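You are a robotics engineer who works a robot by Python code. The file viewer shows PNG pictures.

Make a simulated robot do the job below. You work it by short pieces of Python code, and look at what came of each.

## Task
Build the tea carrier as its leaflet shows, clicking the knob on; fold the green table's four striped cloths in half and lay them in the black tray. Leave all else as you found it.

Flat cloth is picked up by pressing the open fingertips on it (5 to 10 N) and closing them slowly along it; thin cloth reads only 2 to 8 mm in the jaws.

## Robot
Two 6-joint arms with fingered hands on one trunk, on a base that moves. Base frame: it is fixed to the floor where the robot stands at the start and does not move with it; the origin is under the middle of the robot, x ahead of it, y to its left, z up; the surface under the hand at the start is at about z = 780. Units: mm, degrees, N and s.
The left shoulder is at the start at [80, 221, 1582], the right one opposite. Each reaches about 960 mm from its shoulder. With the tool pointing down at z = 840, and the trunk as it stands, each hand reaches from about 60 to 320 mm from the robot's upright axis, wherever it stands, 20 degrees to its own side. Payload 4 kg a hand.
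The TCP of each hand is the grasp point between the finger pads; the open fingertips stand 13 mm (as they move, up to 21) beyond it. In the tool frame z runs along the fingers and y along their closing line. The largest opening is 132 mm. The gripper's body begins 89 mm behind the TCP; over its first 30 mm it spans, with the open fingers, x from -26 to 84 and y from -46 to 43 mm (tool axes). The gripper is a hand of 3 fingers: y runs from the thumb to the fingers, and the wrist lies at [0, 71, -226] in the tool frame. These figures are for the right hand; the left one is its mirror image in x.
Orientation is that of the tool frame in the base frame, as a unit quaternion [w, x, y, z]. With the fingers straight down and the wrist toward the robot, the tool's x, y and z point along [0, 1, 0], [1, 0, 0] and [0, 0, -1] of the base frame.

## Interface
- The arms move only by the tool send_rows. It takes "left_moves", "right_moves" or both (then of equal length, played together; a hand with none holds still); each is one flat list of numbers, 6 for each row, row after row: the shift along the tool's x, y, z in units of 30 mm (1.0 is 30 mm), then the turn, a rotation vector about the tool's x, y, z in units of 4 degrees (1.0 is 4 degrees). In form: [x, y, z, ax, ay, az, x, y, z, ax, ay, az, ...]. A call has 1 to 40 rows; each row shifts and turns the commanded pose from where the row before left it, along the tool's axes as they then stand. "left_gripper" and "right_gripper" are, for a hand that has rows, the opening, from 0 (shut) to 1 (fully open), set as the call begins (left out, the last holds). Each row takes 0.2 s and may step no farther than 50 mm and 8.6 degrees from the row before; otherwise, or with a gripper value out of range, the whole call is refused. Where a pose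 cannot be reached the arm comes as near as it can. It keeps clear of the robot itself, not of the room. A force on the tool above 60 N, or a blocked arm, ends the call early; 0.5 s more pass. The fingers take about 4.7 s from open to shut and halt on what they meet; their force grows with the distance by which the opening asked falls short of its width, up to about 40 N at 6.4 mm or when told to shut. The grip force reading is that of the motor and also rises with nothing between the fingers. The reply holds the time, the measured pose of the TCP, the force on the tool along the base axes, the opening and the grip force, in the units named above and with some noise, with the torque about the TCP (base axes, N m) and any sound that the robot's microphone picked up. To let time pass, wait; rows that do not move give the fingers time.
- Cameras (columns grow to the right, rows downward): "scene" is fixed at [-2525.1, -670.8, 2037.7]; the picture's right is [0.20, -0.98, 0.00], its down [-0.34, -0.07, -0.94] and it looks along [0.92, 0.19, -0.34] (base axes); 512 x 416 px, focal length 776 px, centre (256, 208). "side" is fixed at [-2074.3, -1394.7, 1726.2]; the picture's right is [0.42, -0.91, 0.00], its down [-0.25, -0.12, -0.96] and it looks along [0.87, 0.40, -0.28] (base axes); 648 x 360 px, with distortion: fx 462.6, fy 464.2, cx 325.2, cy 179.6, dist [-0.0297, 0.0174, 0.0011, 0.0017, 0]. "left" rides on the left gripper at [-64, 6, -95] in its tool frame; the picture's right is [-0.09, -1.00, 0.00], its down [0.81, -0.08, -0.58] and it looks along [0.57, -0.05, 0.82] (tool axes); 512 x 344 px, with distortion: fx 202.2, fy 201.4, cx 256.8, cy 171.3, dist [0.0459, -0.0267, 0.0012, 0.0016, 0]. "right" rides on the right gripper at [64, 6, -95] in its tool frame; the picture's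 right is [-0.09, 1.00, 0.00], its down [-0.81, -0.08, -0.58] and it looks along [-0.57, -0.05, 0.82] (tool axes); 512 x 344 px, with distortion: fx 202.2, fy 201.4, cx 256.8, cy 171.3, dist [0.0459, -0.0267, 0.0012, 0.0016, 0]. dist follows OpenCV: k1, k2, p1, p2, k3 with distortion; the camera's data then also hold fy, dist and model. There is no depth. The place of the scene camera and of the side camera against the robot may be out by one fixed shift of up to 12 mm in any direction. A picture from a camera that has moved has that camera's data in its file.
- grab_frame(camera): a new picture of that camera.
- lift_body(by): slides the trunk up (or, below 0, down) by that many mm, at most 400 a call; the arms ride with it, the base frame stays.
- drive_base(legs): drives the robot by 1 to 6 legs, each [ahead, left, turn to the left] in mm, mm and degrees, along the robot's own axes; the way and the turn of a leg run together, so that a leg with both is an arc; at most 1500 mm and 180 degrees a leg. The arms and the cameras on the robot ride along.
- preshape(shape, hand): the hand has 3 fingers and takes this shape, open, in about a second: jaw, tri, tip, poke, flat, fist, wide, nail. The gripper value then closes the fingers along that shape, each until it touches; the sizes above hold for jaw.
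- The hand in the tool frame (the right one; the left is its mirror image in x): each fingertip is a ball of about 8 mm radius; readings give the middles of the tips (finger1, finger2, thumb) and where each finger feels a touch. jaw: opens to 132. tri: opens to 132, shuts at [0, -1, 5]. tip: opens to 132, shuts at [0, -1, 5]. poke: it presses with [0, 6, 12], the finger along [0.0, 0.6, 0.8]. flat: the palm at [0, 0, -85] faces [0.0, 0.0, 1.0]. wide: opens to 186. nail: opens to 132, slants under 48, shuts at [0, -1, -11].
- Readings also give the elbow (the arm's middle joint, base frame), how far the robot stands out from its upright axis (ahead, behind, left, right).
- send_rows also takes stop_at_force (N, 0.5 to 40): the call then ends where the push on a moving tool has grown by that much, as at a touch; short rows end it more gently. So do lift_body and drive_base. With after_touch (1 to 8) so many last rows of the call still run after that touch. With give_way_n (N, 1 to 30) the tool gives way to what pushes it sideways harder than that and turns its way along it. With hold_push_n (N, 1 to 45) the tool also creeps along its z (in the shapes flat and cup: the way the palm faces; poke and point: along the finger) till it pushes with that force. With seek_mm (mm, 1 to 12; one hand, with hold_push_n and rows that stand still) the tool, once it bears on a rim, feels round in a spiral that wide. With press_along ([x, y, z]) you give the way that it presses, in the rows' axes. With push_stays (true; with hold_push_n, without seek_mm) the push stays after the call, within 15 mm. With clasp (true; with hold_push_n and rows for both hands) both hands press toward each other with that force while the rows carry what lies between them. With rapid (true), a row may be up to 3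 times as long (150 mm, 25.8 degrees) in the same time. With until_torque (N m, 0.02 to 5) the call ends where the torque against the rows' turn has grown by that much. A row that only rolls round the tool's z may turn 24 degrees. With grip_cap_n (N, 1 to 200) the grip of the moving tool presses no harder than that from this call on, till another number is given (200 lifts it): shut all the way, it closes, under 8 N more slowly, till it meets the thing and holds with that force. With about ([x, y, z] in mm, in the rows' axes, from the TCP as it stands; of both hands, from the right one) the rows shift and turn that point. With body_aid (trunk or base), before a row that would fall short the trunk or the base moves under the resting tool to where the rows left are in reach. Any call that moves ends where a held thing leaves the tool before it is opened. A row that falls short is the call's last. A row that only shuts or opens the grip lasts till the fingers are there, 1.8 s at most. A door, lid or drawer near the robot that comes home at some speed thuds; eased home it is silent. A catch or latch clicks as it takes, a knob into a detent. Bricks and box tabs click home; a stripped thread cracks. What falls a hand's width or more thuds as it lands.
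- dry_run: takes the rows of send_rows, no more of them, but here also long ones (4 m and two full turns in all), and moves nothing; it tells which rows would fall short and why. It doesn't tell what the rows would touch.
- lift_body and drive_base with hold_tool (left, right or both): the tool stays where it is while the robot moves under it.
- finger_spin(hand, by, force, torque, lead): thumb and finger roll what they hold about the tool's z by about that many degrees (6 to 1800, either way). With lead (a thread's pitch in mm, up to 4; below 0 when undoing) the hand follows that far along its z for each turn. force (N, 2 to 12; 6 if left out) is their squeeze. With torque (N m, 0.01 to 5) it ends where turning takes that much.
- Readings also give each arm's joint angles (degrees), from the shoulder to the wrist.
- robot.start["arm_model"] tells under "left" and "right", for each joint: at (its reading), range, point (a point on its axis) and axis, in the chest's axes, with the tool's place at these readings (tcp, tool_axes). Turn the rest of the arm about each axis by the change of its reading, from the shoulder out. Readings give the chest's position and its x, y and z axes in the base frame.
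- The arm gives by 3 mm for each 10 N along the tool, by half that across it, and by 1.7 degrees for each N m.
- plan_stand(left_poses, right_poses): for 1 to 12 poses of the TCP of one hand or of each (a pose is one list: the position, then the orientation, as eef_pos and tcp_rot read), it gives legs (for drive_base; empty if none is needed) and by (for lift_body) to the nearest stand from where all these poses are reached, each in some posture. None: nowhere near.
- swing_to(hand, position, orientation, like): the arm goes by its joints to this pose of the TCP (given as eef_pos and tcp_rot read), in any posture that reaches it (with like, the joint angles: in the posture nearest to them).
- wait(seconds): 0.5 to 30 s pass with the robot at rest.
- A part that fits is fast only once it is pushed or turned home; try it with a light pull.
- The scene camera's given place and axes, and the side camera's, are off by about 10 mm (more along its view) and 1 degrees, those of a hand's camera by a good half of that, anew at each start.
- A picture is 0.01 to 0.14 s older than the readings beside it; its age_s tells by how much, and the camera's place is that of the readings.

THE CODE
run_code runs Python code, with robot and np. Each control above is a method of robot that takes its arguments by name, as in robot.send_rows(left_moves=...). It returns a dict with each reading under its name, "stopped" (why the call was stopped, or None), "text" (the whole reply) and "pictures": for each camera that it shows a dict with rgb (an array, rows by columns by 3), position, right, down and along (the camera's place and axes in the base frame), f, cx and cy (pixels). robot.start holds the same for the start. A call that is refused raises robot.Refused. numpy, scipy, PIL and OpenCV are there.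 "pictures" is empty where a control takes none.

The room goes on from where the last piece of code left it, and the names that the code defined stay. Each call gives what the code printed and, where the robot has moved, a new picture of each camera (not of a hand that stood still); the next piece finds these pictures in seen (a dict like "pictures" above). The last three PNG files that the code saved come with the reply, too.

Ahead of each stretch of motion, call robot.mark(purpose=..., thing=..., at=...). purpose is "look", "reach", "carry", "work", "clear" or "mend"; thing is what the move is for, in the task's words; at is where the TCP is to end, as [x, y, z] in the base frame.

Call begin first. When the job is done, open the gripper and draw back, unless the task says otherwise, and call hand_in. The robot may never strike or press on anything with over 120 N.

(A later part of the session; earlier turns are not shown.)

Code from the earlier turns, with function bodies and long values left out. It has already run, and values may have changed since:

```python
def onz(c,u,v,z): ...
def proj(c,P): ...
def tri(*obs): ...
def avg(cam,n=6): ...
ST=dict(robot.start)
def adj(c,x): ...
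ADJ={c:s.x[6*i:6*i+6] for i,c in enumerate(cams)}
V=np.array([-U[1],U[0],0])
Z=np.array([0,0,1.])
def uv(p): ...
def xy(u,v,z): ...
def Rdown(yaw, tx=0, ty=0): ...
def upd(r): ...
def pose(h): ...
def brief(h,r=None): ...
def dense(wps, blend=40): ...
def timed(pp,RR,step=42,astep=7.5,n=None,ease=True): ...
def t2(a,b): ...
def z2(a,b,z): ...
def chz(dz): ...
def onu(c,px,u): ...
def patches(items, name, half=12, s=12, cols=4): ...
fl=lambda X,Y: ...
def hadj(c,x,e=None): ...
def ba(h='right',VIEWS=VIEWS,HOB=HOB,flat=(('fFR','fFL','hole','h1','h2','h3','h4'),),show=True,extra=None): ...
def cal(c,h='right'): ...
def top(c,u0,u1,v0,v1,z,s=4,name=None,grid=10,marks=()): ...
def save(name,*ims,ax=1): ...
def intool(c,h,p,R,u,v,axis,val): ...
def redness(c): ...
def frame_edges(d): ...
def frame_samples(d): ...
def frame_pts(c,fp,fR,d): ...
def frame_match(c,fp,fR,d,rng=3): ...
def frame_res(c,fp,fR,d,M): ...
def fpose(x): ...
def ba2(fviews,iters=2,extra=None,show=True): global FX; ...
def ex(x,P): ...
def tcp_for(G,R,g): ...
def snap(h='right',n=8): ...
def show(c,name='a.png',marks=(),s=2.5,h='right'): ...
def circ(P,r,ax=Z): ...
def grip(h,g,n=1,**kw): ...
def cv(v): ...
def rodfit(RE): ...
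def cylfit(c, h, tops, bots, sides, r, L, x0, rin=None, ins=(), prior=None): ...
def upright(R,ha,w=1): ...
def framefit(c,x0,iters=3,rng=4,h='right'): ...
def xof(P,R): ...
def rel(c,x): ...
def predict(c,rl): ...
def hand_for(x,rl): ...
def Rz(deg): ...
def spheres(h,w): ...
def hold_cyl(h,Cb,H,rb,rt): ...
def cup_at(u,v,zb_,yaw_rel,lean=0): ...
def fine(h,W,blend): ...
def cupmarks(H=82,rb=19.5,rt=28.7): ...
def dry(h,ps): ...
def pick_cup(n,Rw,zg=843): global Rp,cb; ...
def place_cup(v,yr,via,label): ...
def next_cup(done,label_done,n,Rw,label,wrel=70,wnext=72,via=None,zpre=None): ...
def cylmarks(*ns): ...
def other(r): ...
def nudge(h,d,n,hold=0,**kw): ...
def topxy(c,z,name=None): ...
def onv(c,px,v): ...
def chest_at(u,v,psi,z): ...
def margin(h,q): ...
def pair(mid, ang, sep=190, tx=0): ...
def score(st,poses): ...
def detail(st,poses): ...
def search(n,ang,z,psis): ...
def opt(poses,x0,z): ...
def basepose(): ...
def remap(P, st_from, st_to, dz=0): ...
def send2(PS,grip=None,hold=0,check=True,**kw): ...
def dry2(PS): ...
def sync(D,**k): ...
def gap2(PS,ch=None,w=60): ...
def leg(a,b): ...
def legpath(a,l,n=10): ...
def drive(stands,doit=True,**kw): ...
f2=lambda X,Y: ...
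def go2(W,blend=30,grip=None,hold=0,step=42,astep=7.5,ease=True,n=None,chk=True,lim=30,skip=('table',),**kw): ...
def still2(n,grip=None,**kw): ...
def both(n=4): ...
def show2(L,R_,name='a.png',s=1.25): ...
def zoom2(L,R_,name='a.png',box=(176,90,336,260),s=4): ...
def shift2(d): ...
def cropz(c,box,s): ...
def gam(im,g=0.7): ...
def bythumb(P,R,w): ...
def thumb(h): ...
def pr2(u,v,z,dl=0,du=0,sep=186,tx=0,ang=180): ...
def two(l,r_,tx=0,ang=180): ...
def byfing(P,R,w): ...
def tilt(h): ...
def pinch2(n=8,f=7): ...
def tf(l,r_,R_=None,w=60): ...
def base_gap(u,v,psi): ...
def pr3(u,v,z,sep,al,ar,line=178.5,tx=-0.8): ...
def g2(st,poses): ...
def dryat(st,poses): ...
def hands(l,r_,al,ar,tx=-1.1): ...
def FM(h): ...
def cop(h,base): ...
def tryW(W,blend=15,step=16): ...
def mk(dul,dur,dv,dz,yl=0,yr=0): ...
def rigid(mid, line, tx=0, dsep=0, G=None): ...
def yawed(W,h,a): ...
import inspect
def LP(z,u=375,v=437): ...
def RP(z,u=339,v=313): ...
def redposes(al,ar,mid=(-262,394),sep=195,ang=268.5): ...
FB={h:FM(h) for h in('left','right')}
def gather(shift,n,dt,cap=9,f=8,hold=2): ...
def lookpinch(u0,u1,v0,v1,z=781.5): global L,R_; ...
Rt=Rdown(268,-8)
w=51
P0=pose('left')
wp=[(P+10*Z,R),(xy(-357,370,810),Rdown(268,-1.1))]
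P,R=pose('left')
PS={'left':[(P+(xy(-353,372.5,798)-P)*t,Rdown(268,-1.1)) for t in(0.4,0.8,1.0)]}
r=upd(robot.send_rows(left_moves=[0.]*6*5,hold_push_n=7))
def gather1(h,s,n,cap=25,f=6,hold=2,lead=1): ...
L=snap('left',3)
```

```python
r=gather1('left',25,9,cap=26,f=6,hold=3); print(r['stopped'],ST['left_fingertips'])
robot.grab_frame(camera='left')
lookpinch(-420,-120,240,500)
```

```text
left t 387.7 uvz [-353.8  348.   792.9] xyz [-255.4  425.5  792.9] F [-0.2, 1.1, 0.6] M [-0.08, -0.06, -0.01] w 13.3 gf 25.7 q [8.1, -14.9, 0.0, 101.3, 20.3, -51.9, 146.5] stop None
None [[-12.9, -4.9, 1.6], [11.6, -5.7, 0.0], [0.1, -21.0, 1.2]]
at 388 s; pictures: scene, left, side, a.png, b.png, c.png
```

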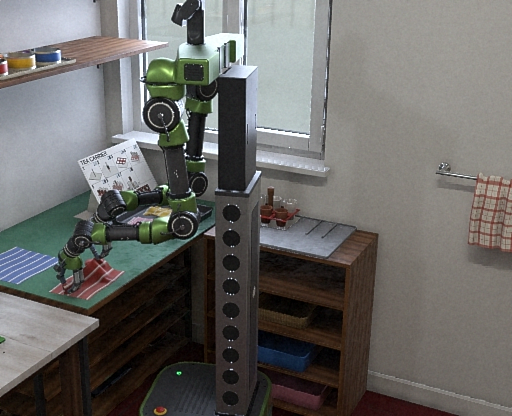

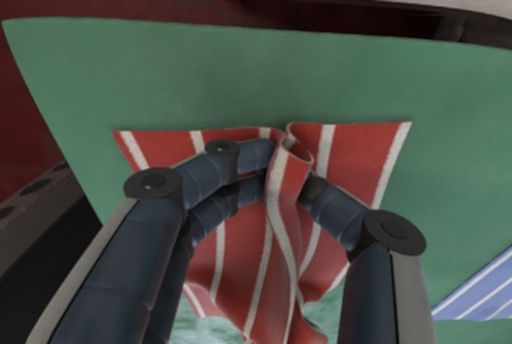

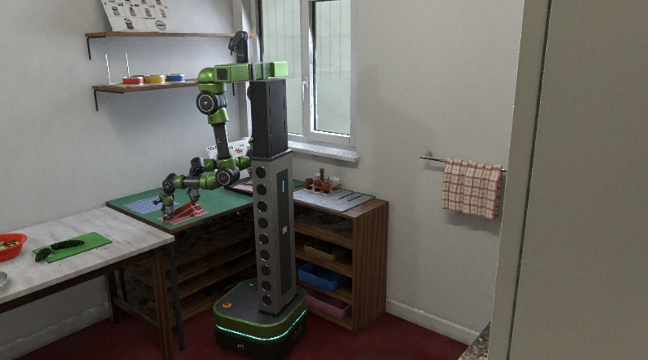

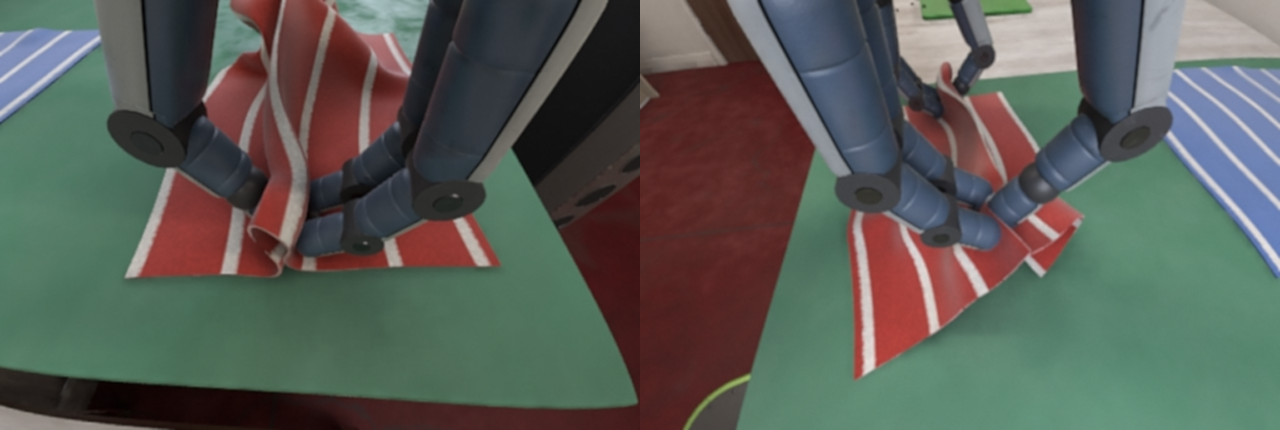

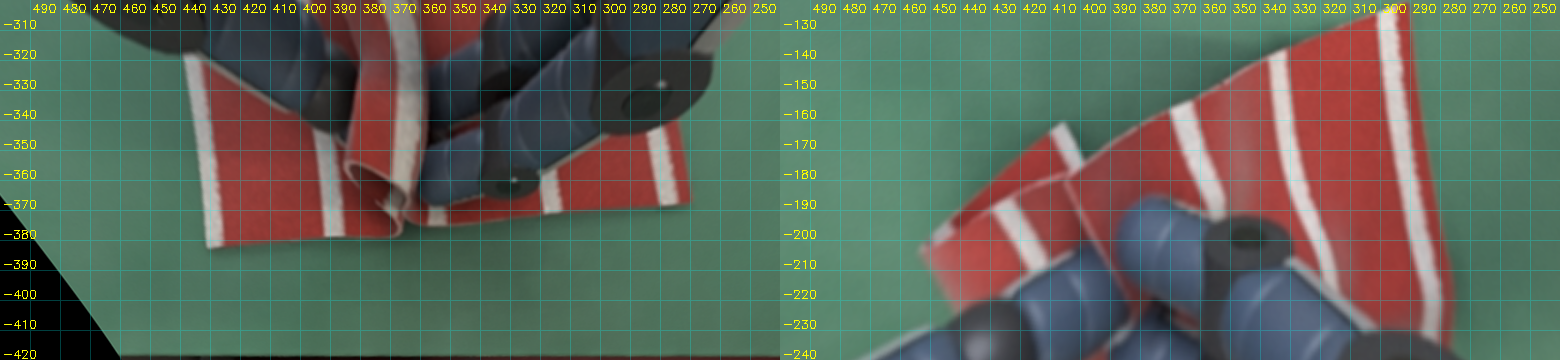

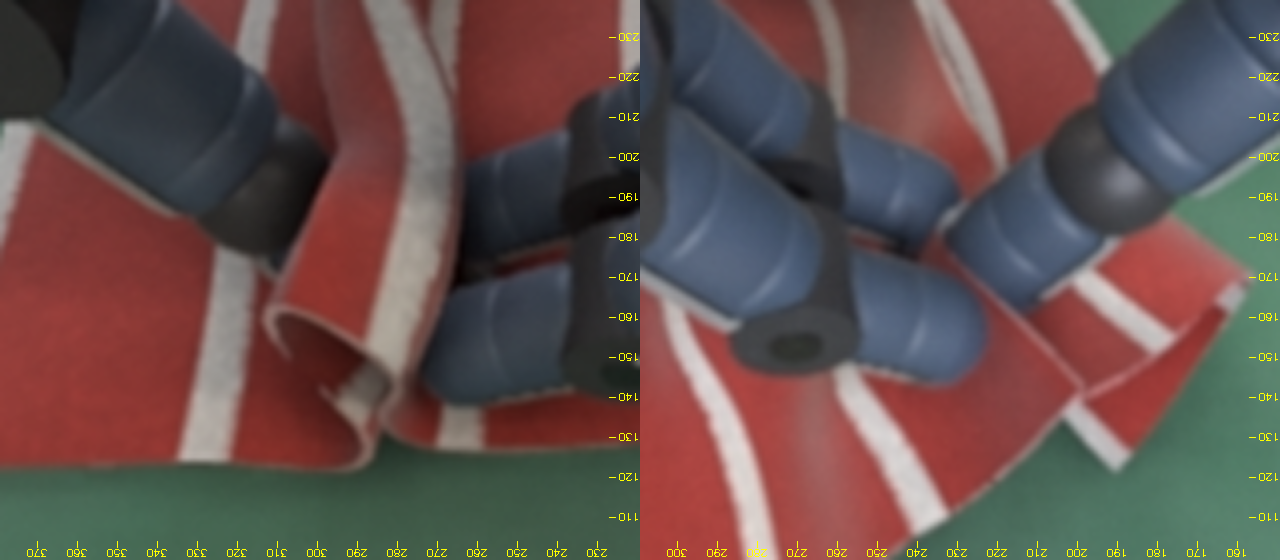

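```python
P,R=pose('left')
r=send2({'left':[(P+3.5*Z,R),(P+6*Z,R)]})
P,R=pose('left')
r=send2({'left':[(P,R)]*4},grip=25/132); print(ST['left_fingertips'])
r=upd(robot.send_rows(left_moves=[0.]*6*6,hold_push_n=7)); brief('left'); print(cop('left',FB['left']),tilt('left'),ST['left_fingertips'])
L=snap('left',3); save('a.png',top(cal(L,'left'),-420,-300,240,500,781.5,s=3,grid=10))
```

```text
left t 389.2 uvz [-354.2  347.3  799. ] xyz [-256.   424.9  799. ] F [0.5, -0.3, 0.5] M [0.04, 0.1, 0.01] w 10.2 gf 25.6 q [8.2, -15.0, 0.0, 102.4, 20.1, -52.8, 146.9] stop None
left t 390.8 uvz [-353.9  347.3  799.1] xyz [-255.7  424.9  799.1] F [0.5, -0.5, 0.6] M [0.08, 0.08, 0.01] w 24.1 gf 0.1 q [8.1, -15.0, 0.0, 102.4, 20.0, -52.8, 146.9] stop None
[[-11.7, 21.6, 4.8], [11.7, 19.9, 6.0], [0.0, -22.1, 4.4]]
left t 392.3 uvz [-353.6  348.   794.8] xyz [-255.2  425.5  794.8] F [0.3, -1.5, 7.6] M [-0.08, 0.01, 0.0] w 26.5 gf 0.0 q [8.1, -14.7, 0.0, 101.4, 20.3, -52.2, 146.7] stop None
(6.9, 1, 21) (-0.83, -0.11) [[-11.7, 21.6, 4.8], [12.1, 19.8, 5.3], [0.0, -21.3, 3.8]]
at 393 s; pictures: scene, left, side, a.png
```

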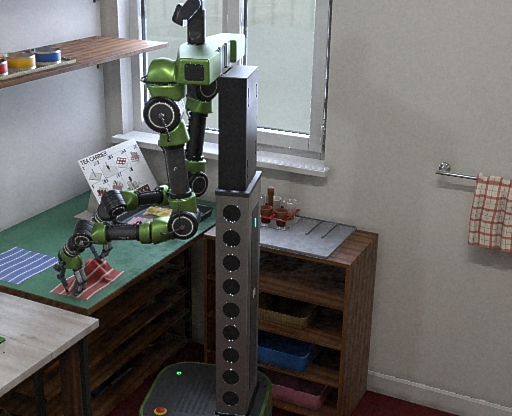

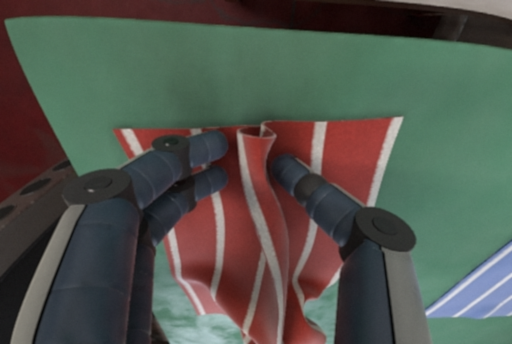

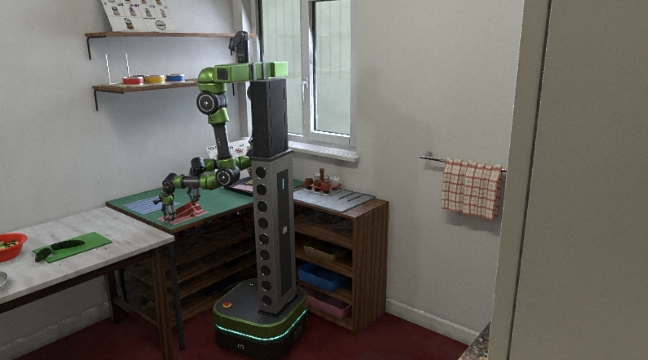

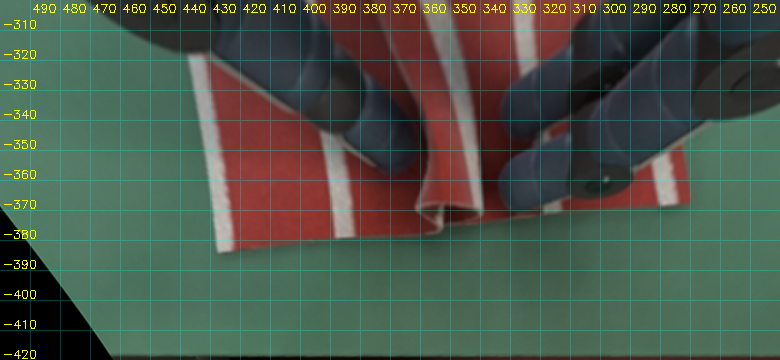

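```python
P,R=pose('left'); Q=xy(-353,353.5,807)
r=send2({'left':[(P+5*Z,R),(P*0.3+Q*0.7+1.5*Z,R),(Q,R)]})
P,R=pose('left')
r=send2({'left':[(P,R)]*3},grip=0,grip_cap_n=22); print(r['stopped'],ST['left_fingertips'])
robot.grab_frame(camera='left')
lookpinch(-420,-120,240,500)
```

```text
left t 393.7 uvz [-352.7  353.2  804.6] xyz [-253.   430.2  804.6] F [-0.2, 0.3, 0.3] M [-0.05, -0.02, -0.02] w 24.1 gf 0.0 q [7.5, -14.4, 0.0, 102.8, 19.3, -53.6, 148.2] stop None
left t 395.6 uvz [-352.5  353.2  804.9] xyz [-252.8  430.2  804.9] F [0.9, -0.1, 0.6] M [0.01, -0.03, -0.01] w 0.0 gf 22.0 q [7.4, -14.4, 0.0, 102.9, 19.3, -53.6, 148.2] stop None
None [[-11.5, 5.6, 6.3], [12.4, 5.0, 5.7], [0.0, -5.5, 4.7]]
at 396 s; pictures: scene, left, side, a.png, b.png, c.png
```

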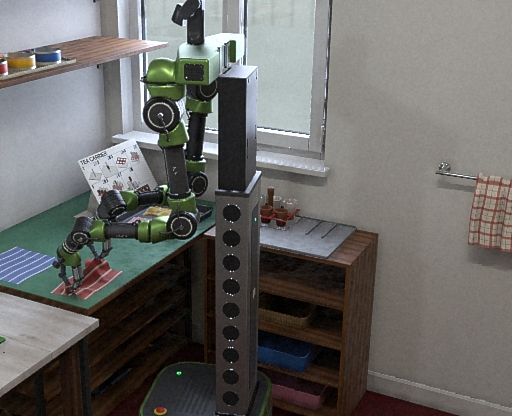

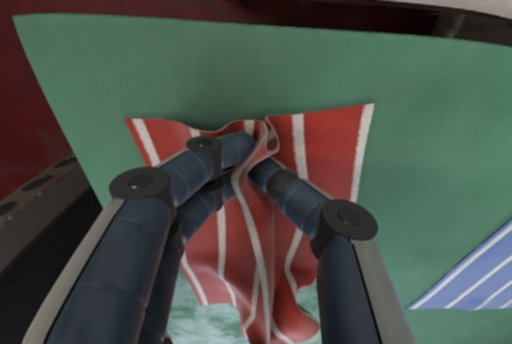

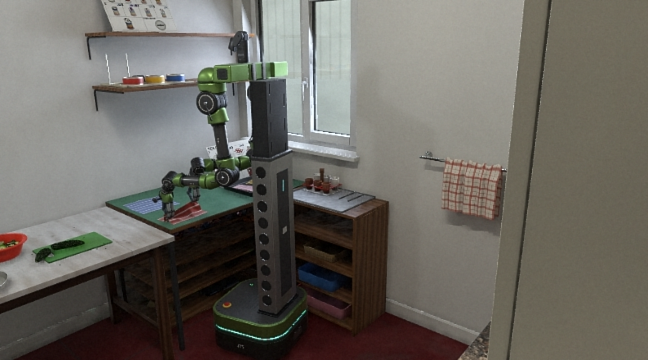

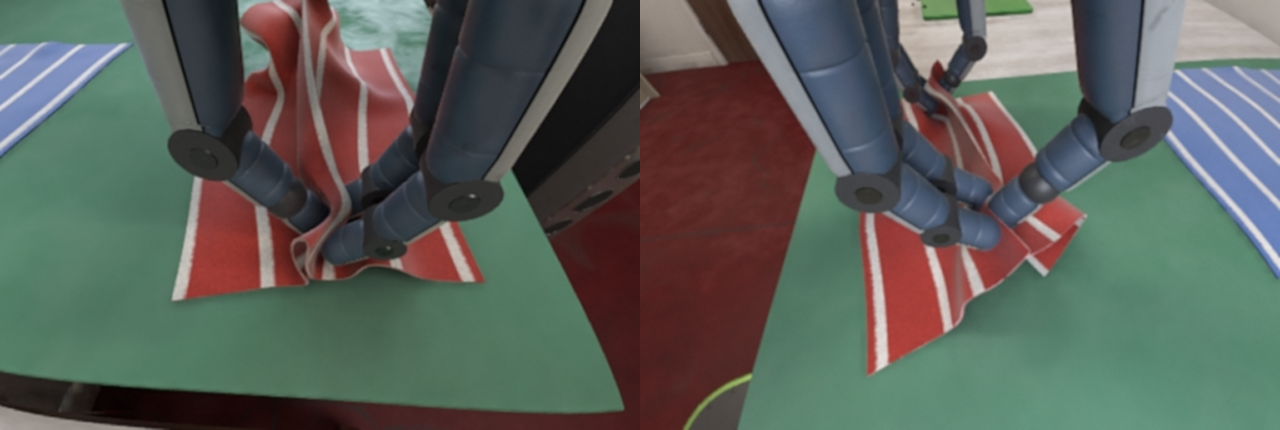

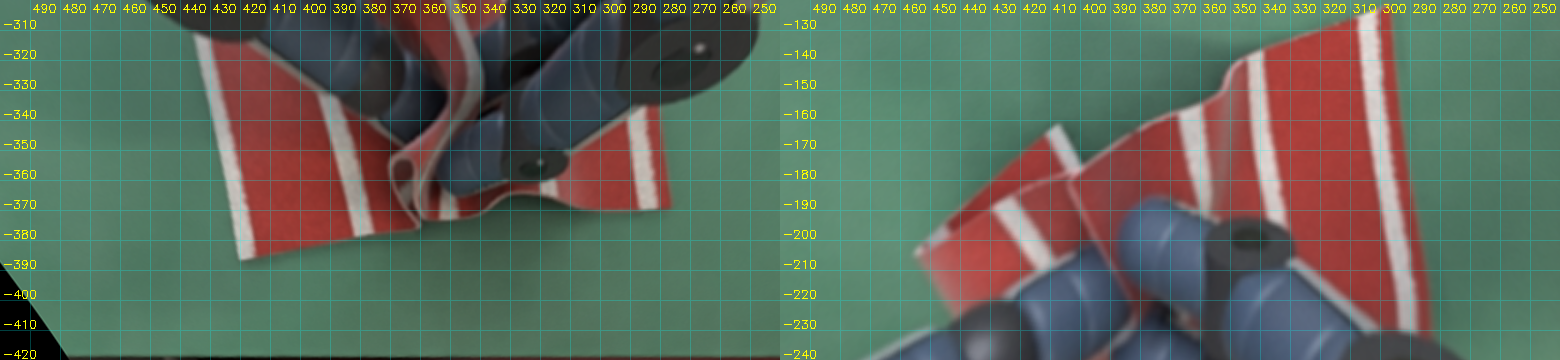

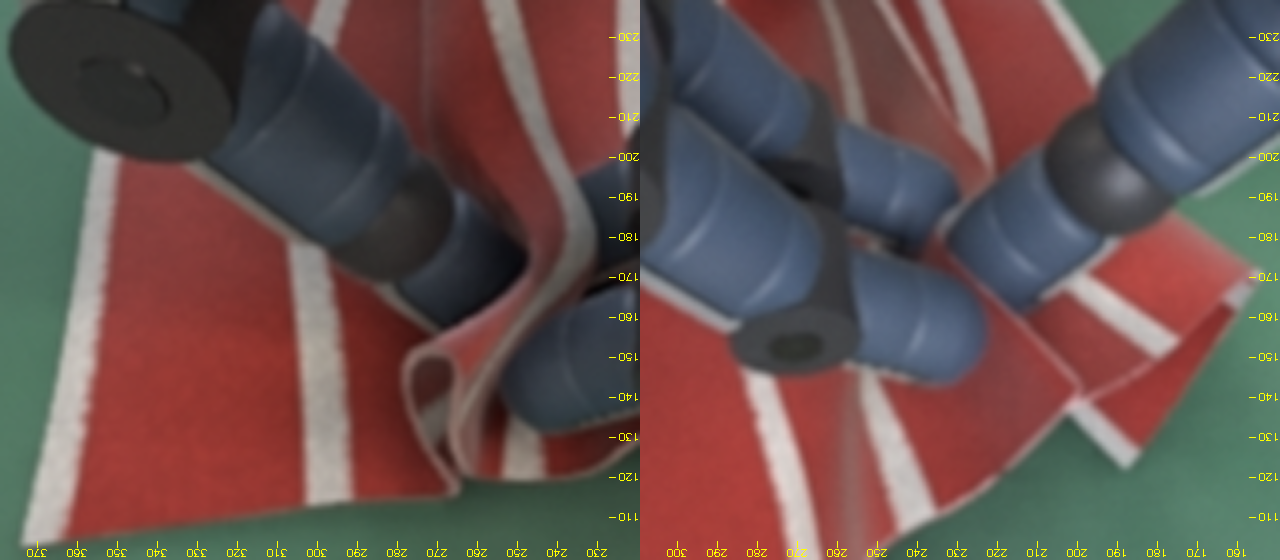

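```python
PL,RL_=pose('left'); PR,RR_=pose('right')
W=[{'left':(xy(-357,358,850),Rdown(268,-1)),'right':(xy(-172.5,353,862),RR_)},
   {'left':(xy(-361,366,937),Rdown(268,0)),'right':(xy(-172.5,344,945),Rdown(268,0))}]
print(tryW(W))
robot.mark(purpose='work',thing='red striped cloth: lift by the midline to fold it',at=[float(x) for x in W[-1]['right'][0]])
r=go2(W,blend=15,step=18,hold=2); print(ST['left_fingertips'],ST['right_fingertips'])
L,R_=both(4); show2(L,R_,'a.png')
S=avg('scene',6); D=avg('side',6)
save('b.png',cropz(S,(30,190,150,300),6),cropz(D,(140,160,230,242),8)[:660])
```

```text
(83, 'ok')
n 9 ikerr 0.0 {} ('qmin', array([  7., -14., 104.,  17., -74., 149.]), 'qmax', array([  8., -11., 122.,  19., -55., 155.]))
n 9 ikerr 0.0 {} ('qmin', array([ -54.,    0.,   96.,  -38.,  -96., -118.]), 'qmax', array([ -52.,    2.,  110.,  -37.,  -82., -110.]))
left t 398.1 uvz [-361.1  366.2  937.2] xyz [-257.9  444.9  937.2] F [2.7, -1.1, -0.5] M [0.07, 0.03, 0.0] w 0.0 gf 22.3 q [8.4, -11.4, 0.0, 122.3, 17.2, -74.4, 154.7] stop None
right t 398.1 uvz [-173.3  344.5  945.2] xyz [-81.5 376.9 945.2] F [-2.6, 1.1, 0.1] M [-0.07, 0.0, 0.04] w 9.9 gf 21.8 q [-54.0, 1.9, 0.0, 110.3, -37.3, -96.0, -117.8] stop None
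[[-11.5, 5.6, 6.3], [12.4, 5.0, 5.7], [0.0, -5.5, 4.7]] [[11.7, -8.2, 1.7], [-12.3, -9.3, 1.0], [-0.2, -21.3, 0.9]]
Traceback (most recent call last):
  File "code194", line 9, in <module>
    save('b.png',cropz(S,(30,190,150,300),6),cropz(D,(140,160,230,242),8)[:660])
    ~~~~^^^^^^^^^^^^^^^^^^^^^^^^^^^^^^^^^^^^^^^^^^^^^^^^^^^^^^^^^^^^^^^^^^^^^^^^
  File "code21", line 15, in save
    def save(name,*ims,ax=1): Image.fromarray(np.concatenate(ims,ax)).save(name)
                                              ~~~~~~~~~~~~~~^^^^^^^^
ValueError: all the input array dimensions except for the concatenation axis must match exactly, but along dimension 0, the array at index 0 has size 660 and the array at index 1 has size 656
at 399 s; pictures: scene, right, left, side, a.png
```

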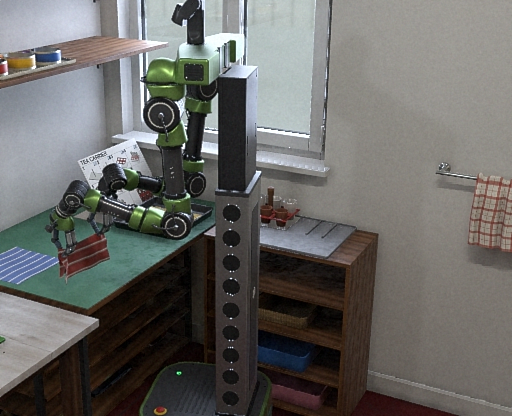

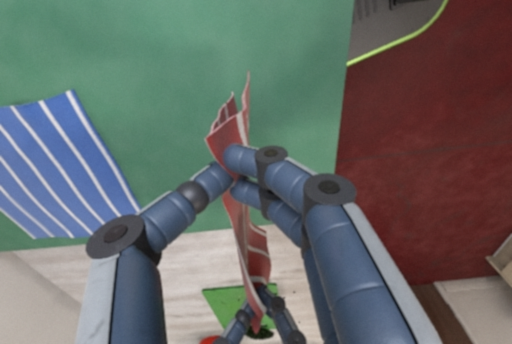

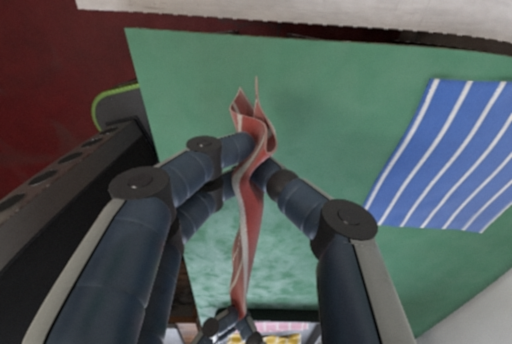

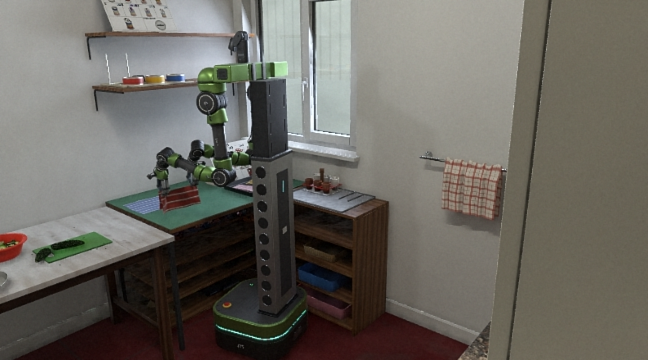

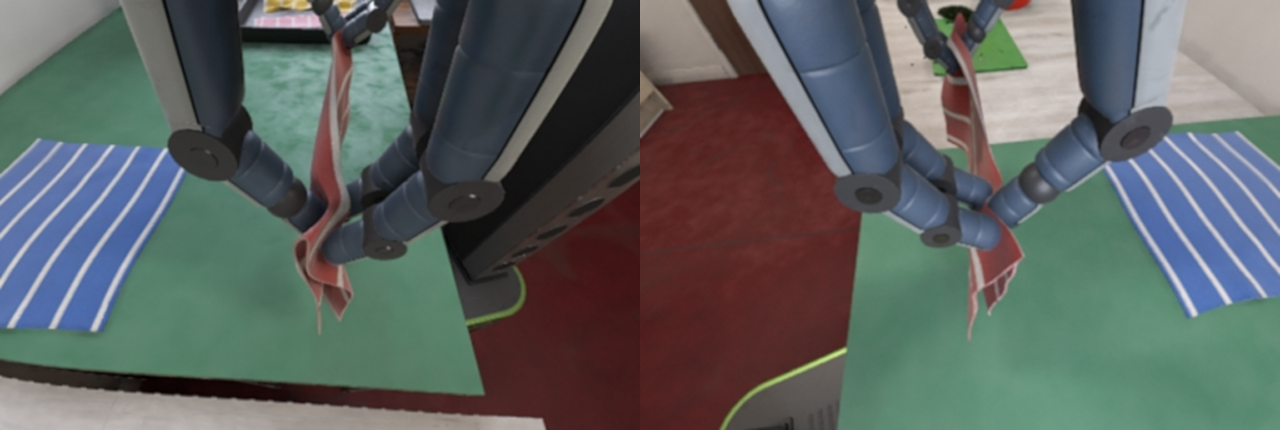

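```python
a=cropz(S,(45,222,125,292),9); b=cropz(D,(150,172,214,222),12); n=min(len(a),len(b))
save('b.png',a[:n],b[:n])
save('c.png',cropz(L,(200,60,300,160),6),cropz(R_,(190,60,290,160),6))
print(ADJ.keys())
```

```text
dict_keys(['scene', 'side', 'left', 'right'])
at 399 s; pictures: b.png, c.png
```

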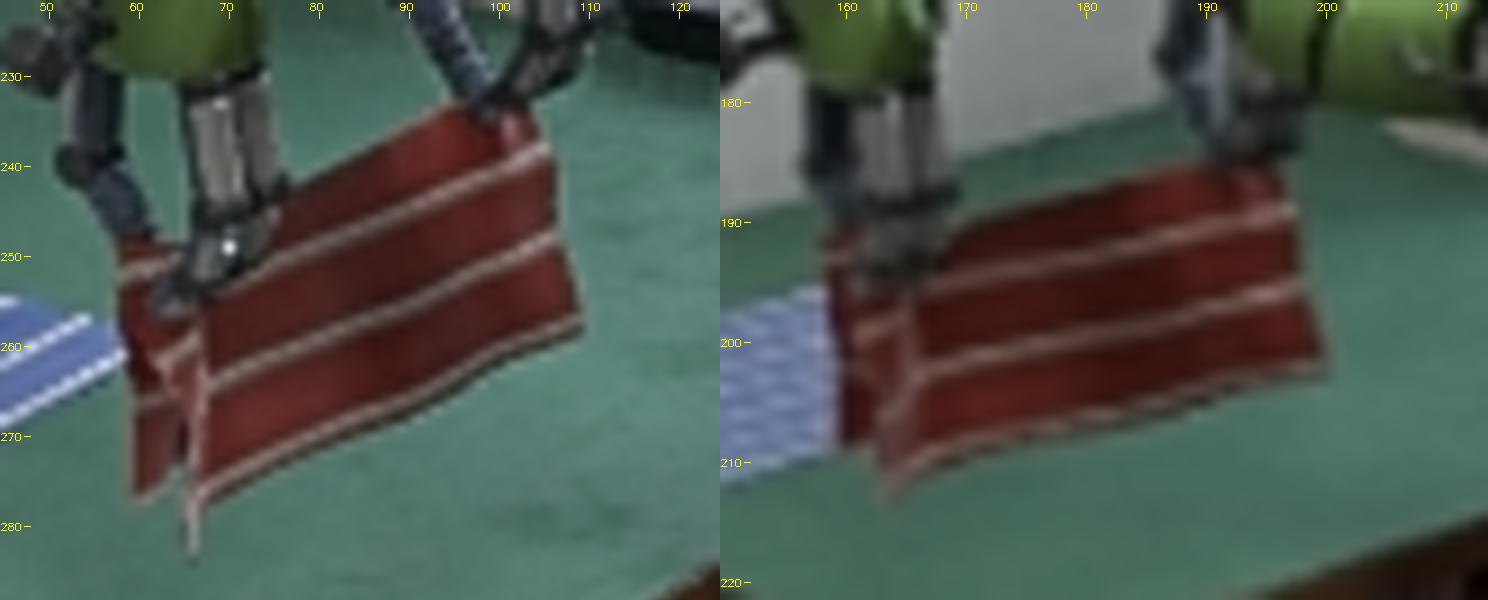

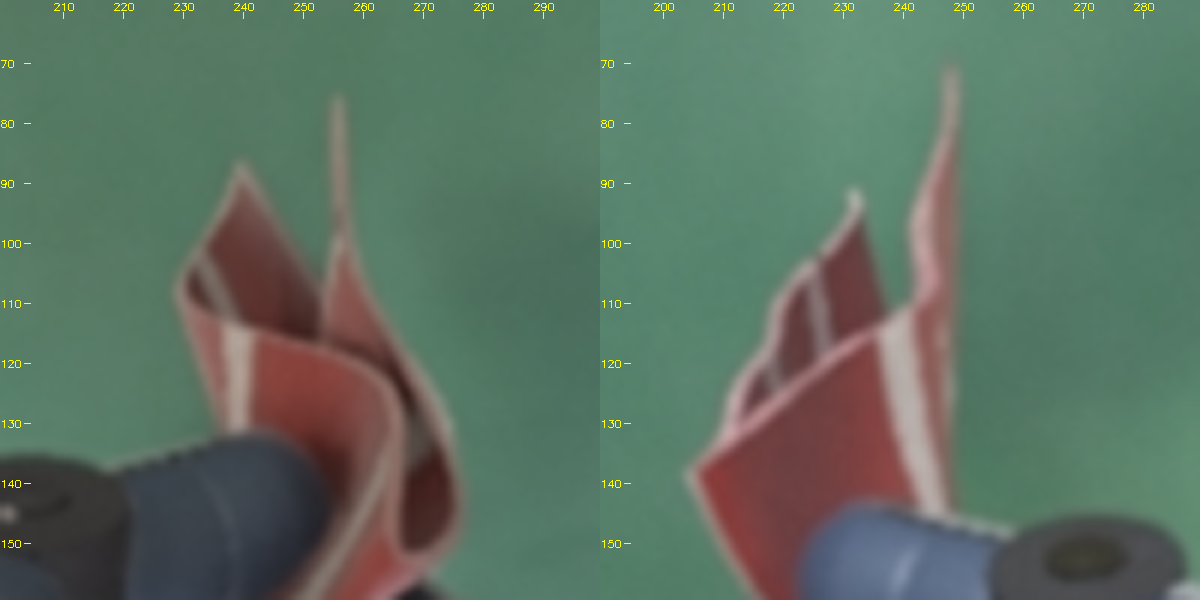

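```python
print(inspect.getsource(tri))
Sc=adj(S,ADJ['scene']); Dc=adj(D,ADJ['side']); Lc=cal(L,'left'); Rc=cal(R_,'right')
def T(*o):
    x=tri(*o); p=x[0] if isinstance(x,tuple) else x
    return uv(p),(np.round(x[1],1) if isinstance(x,tuple) else '')
print('left near',T((Sc,66.2,283.8),(Lc,239.8,86.5)))
print('left far',T((Sc,59.8,278),(Lc,255.8,75.5)))
print('right near',T((Sc,109,258.5),(Rc,248,70.5)))
print('tips',proj(Sc,pose('left')[0]-5*Z),proj(Sc,pose('right')[0]-5*Z+15*V))
for z in(810,820,830,840,850): print(z,uv(onz(Rc,232,91,z)),np.round(proj(Sc,onz(Rc,232,91,z)),1))
```

```text
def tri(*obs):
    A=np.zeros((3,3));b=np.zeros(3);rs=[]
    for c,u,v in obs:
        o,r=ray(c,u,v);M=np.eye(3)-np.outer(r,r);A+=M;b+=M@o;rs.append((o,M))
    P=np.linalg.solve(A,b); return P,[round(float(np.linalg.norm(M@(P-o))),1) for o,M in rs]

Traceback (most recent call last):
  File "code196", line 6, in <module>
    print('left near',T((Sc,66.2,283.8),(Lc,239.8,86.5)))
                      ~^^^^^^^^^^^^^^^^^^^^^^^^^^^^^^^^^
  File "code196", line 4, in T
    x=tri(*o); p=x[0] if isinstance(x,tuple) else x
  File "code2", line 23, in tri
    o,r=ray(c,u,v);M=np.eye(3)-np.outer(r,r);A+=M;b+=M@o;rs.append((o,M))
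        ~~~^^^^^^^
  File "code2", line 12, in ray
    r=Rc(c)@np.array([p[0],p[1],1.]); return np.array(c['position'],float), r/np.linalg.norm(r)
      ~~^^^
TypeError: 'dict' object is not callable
at 399 s; pictures: none, as the robot has not moved
```

```python
camR=Rc; camL=Lc; camS=Sc
def Rc(c): return np.array([c['right'],c['down'],c['along']],float).T
import types,dis
# any helper that calls a global which is no longer callable?
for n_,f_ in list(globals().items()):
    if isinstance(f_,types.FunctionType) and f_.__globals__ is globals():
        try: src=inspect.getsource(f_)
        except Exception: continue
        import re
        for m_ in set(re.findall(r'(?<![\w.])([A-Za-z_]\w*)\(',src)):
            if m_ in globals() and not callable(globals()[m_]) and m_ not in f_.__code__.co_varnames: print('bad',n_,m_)
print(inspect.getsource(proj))
print('left near',T((camS,66.2,283.8),(camL,239.8,86.5)))
print('left far',T((camS,59.8,278),(camL,255.8,75.5)))
print('right near',T((camS,109,258.5),(camR,248,70.5)))
print('tips',proj(camS,pose('left')[0]-5*Z),proj(camS,pose('right')[0]-5*Z+15*V))
for z in(810,820,830,840,850): print(z,uv(onz(camR,232,91,z)),np.round(proj(camS,onz(camR,232,91,z)),1))
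```

```text
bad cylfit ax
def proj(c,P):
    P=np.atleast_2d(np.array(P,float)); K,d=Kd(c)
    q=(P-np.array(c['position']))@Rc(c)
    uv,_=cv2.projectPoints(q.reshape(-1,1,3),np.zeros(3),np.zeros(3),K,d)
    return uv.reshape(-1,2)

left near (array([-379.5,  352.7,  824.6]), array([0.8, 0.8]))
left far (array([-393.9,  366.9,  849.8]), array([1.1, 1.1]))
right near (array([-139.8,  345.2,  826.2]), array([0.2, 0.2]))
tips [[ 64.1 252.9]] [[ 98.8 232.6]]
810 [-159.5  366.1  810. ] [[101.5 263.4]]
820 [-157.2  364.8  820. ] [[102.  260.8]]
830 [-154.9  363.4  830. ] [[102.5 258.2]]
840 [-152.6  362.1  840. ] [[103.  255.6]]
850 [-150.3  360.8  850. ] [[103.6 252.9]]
at 399 s; pictures: none, as the robot has not moved
```

```python
OFF={'left':np.array([0,0,5.5]),'right':np.array([0,-15,1.])}
def pp(l,r_,tx=0,al=180,ar=180):
    W=hands(l,r_,al,ar,tx); return {h:(W[h][0]-W[h][1]@OFF[h],W[h][1]) for h in W}
def laypath(vl,vr,du=0,dz=0,al=180,ar=180,deep=12):
    K=[(540,935,0,0),(508,908,3,0),(479,890,6,.17),(457,872,9,.35),(423,850,12,.7),(397,815,14,1)]
    return [pp((u+du+deep*s,vl,z+dz-deep*np.sqrt(1-s*s)),(u+du,vr,z+dz),tx,al,ar) for u,z,tx,s in K]
for al,ar in((180,180),(180,186)):
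  LA=laypath(538,352.5,al=al,ar=ar)
  for x in([-12,12,35],[0,15,35],[10,20,38],[10,30,32]):
    st=(*x,1452); print(al,ar,x,round(score(st,LA),1),'gap',round(base_gap(*x)),'g2',g2(st,LA),dryat(st,LA))
# a later touch-up with the left thumb and right fingers should be in reach from the same stand
for x in([-12,12,35],[10,20,38],[10,30,32]):
    st=(*x,1452)
    M_=[{'left':bythumb(xy(u,571,792),Rdown(186,-12),37),'right':byfing(xy(500,440,798),Rdown(180,18),37)} for u in(470,500)]
    print(x,round(score(st,M_),1),g2(st,M_),dryat(st,M_))
```

```text
180 180 [-12, 12, 35] 28.5 gap 57 g2 50 ok
180 180 [0, 15, 35] 27.7 gap 45 g2 49 ok
180 180 [10, 20, 38] 27.6 gap 33 g2 49 ok
180 180 [10, 30, 32] 25.2 gap 37 g2 48 ok
180 186 [-12, 12, 35] 28.5 gap 57 g2 63 ok
180 186 [0, 15, 35] 27.7 gap 45 g2 62 ok
180 186 [10, 20, 38] 27.6 gap 33 g2 62 ok
180 186 [10, 30, 32] 25.2 gap 37 g2 60 ok
[-12, 12, 35] -23.7 26 left hand would fall short: row 2 (row 2: the arm is stretched; short by 31.0 mm and 0.0 degrees; the last pose is in reach with the trunk moved by -50.0 mm; with body_ai
[10, 20, 38] -6.8 29 left hand would fall short: row 2 (row 2: the arm is stretched; short by 18.0 mm and 0.0 degrees; the last pose is in reach with the trunk moved by -150.0 mm; with body_a
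[10, 30, 32] -15.5 24 right hand would fall short: row 1, 2 (row 1: the arm is stretched; short by 19.0 mm and 1.0 degrees; the last pose is in reach with the trunk moved by -150.0 mm; with bo
at 399 s; pictures: scene, side
```

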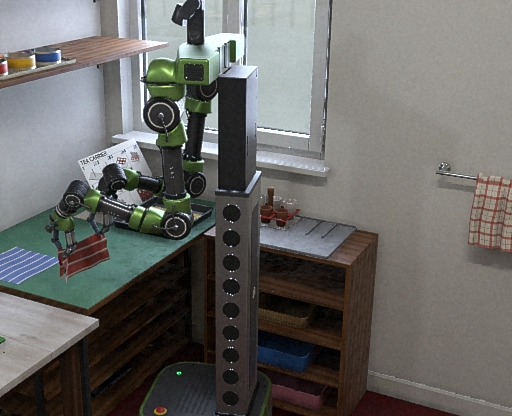

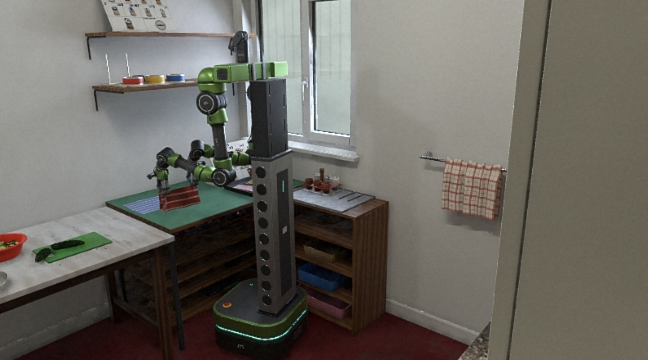

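```python
SA=(0,15,35); LA=laypath(538,352.5)
robot.mark(purpose='carry',thing='red striped cloth to the black tray',at=[float(x) for x in LA[-1]['right'][0]])
W=[pp((-359.5,366,944),(-174,359.5,956),0,268,268)]
r=go2(W,n=3,chk=False)
drive([SA])
print(ST['left_gripper_force'],ST['right_gripper_force'])
W=[pp((400,518,940),(418,333.5,952),0,186,186),LA[0]]
print(tryW(W,blend=60,step=30))
r=go2(W,blend=60,step=28,hold=2,lim=40)
L,R_=both(4); show2(L,R_,'a.png')
```

```text
left t 400.3 uvz [-359.9  365.7  949. ] xyz [-256.9  444.2  949. ] F [1.3, 0.0, 0.5] M [-0.06, 0.06, 0.0] w 0.0 gf 21.6 q [8.2, -11.0, 0.0, 124.0, 16.9, -76.3, 155.5] stop None
right t 400.3 uvz [-174.3  344.3  956.7] xyz [-82.5 377.  956.7] F [-1.7, 1.0, 0.5] M [-0.12, -0.09, -0.01] w 9.9 gf 21.8 q [-54.5, 2.5, 0.0, 111.4, -38.3, -97.5, -118.8] stop None
legs [[11.6, -5.1, -71.1]] base gap 44
n 10 ikerr 0 {} 
n 10 ikerr 0 {} 
base [ 1.8 17.4 35.2] ['stops so far: 1']
left t 403.8 uvz [221.6 466.7 949. ] xyz [331.4 396.4 949. ] F [0.4, -1.2, 0.3] M [0.02, 0.06, 0.03] w 0.0 gf 22.2 q [8.2, -10.9, 0.0, 124.0, 16.8, -76.5, 155.6] stop None
right t 403.8 uvz [263.8 284.8 956.6] xyz [326.7 209.7 956.6] F [0.0, 2.1, 1.0] M [-0.15, 0.07, 0.01] w 9.9 gf 22.1 q [-54.5, 2.5, 0.0, 111.4, -38.3, -97.4, -118.8] stop None
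22.2 22.1
(72, 'ok')
n 14 ikerr 0.0 {} ('qmin', array([ -6.,  -9.,  51.,  16., -77., 145.]), 'qmax', array([  7.,  39., 122.,  22., -57., 156.]))
n 14 ikerr 0.0 {} ('qmin', array([ -52.,    3.,   76.,  -38.,  -97., -121.]), 'qmax', array([ -26.,   26.,  110.,  -34.,  -81., -119.]))
left t 408.6 uvz [540.  537.5 928.6] xyz [657.4 385.2 928.6] F [-0.3, -1.4, 0.3] M [0.11, -0.01, 0.04] w 0.0 gf 22.8 q [-6.1, 37.9, 0.0, 54.6, 21.4, -57.8, 145.1] stop None
right t 408.6 uvz [525.7 352.5 936.2] xyz [597.2 209.7 936.2] F [-0.4, 1.5, 1.3] M [-0.11, -0.05, 0.0] w 9.9 gf 21.6 q [-26.0, 25.2, 0.0, 77.0, -34.9, -81.6, -120.0] stop None
at 409 s; pictures: scene, right, left, side, a.png
```

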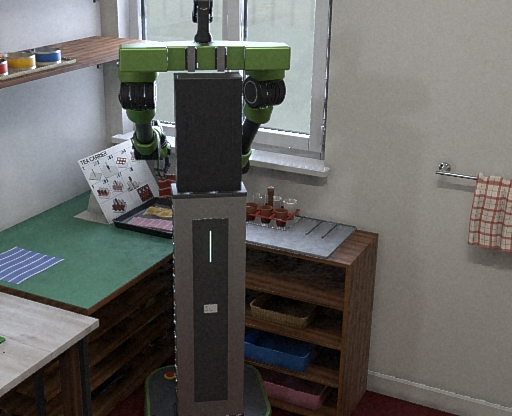

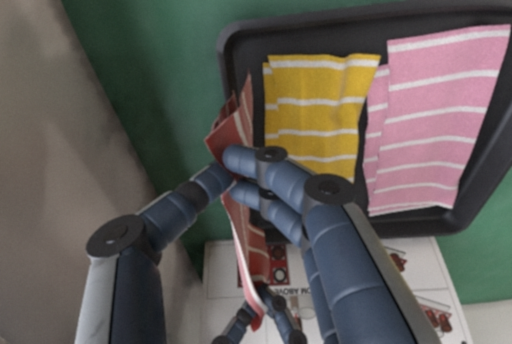

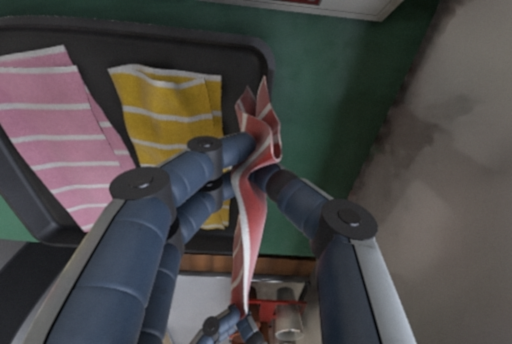

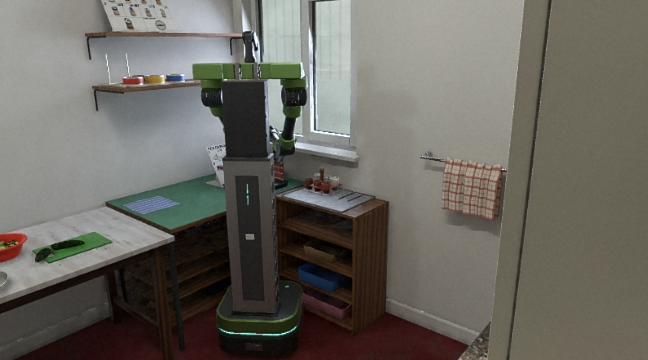

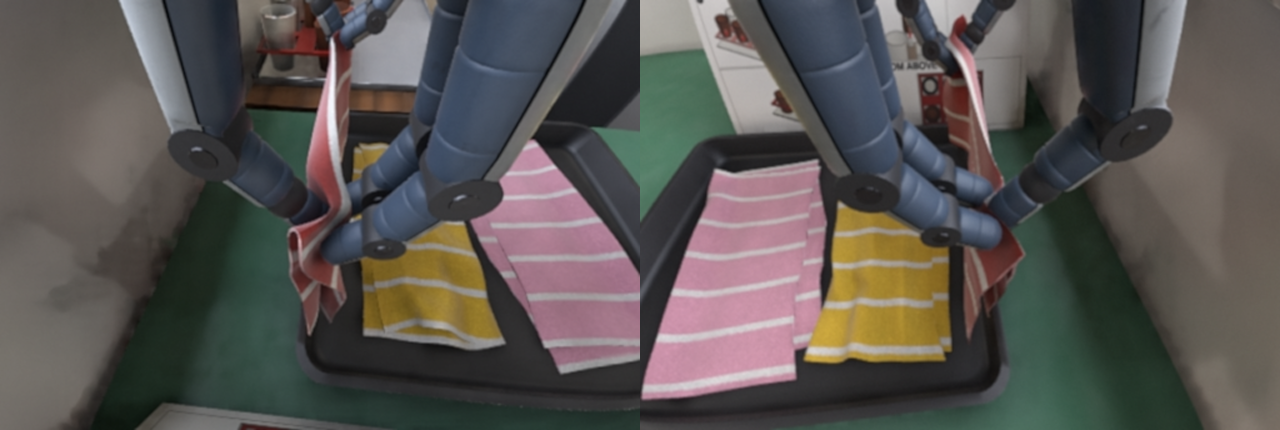

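```python
LA=laypath(538,352.5,du=7)
r=go2(LA[1:],blend=12,step=15,lim=20,hold=1); print(r['stopped'])
L,R_=both(4); show2(L,R_,'a.png')
tl=top(cal(L,'left'),340,560,280,610,795,s=2.4,grid=20); tr=top(cal(R_,'right'),340,560,280,610,795,s=2.4,grid=20); save('b.png',tl,tr)
```

```text
n 14 ikerr 0.0 {} ('qmin', array([ -6.,  14.,  54.,  22., -57., 120.]), 'qmax', array([  5.,  38.,  71.,  45., -47., 144.]))
n 14 ikerr 0.0 {} ('qmin', array([ -46.,   16.,   65.,  -55.,  -81., -119.]), 'qmax', array([-26.,  25.,  76., -35., -78., -88.]))
left t 412.9 uvz [414.5 537.8 820.1] xyz [536.  416.9 820.1] F [-0.5, -1.1, -0.4] M [0.04, -0.06, 0.04] w 0.0 gf 22.2 q [4.7, 13.1, 0.0, 71.2, 44.4, -47.3, 120.3] stop None
right t 412.9 uvz [388.2 352.3 813.2] xyz [464.1 243.9 813.2] F [0.6, 2.3, 1.0] M [-0.15, 0.1, -0.05] w 9.9 gf 22.1 q [-46.1, 16.2, 0.0, 65.8, -54.6, -77.8, -88.4] stop None
None
at 413 s; pictures: scene, right, left, side, a.png, b.png
```

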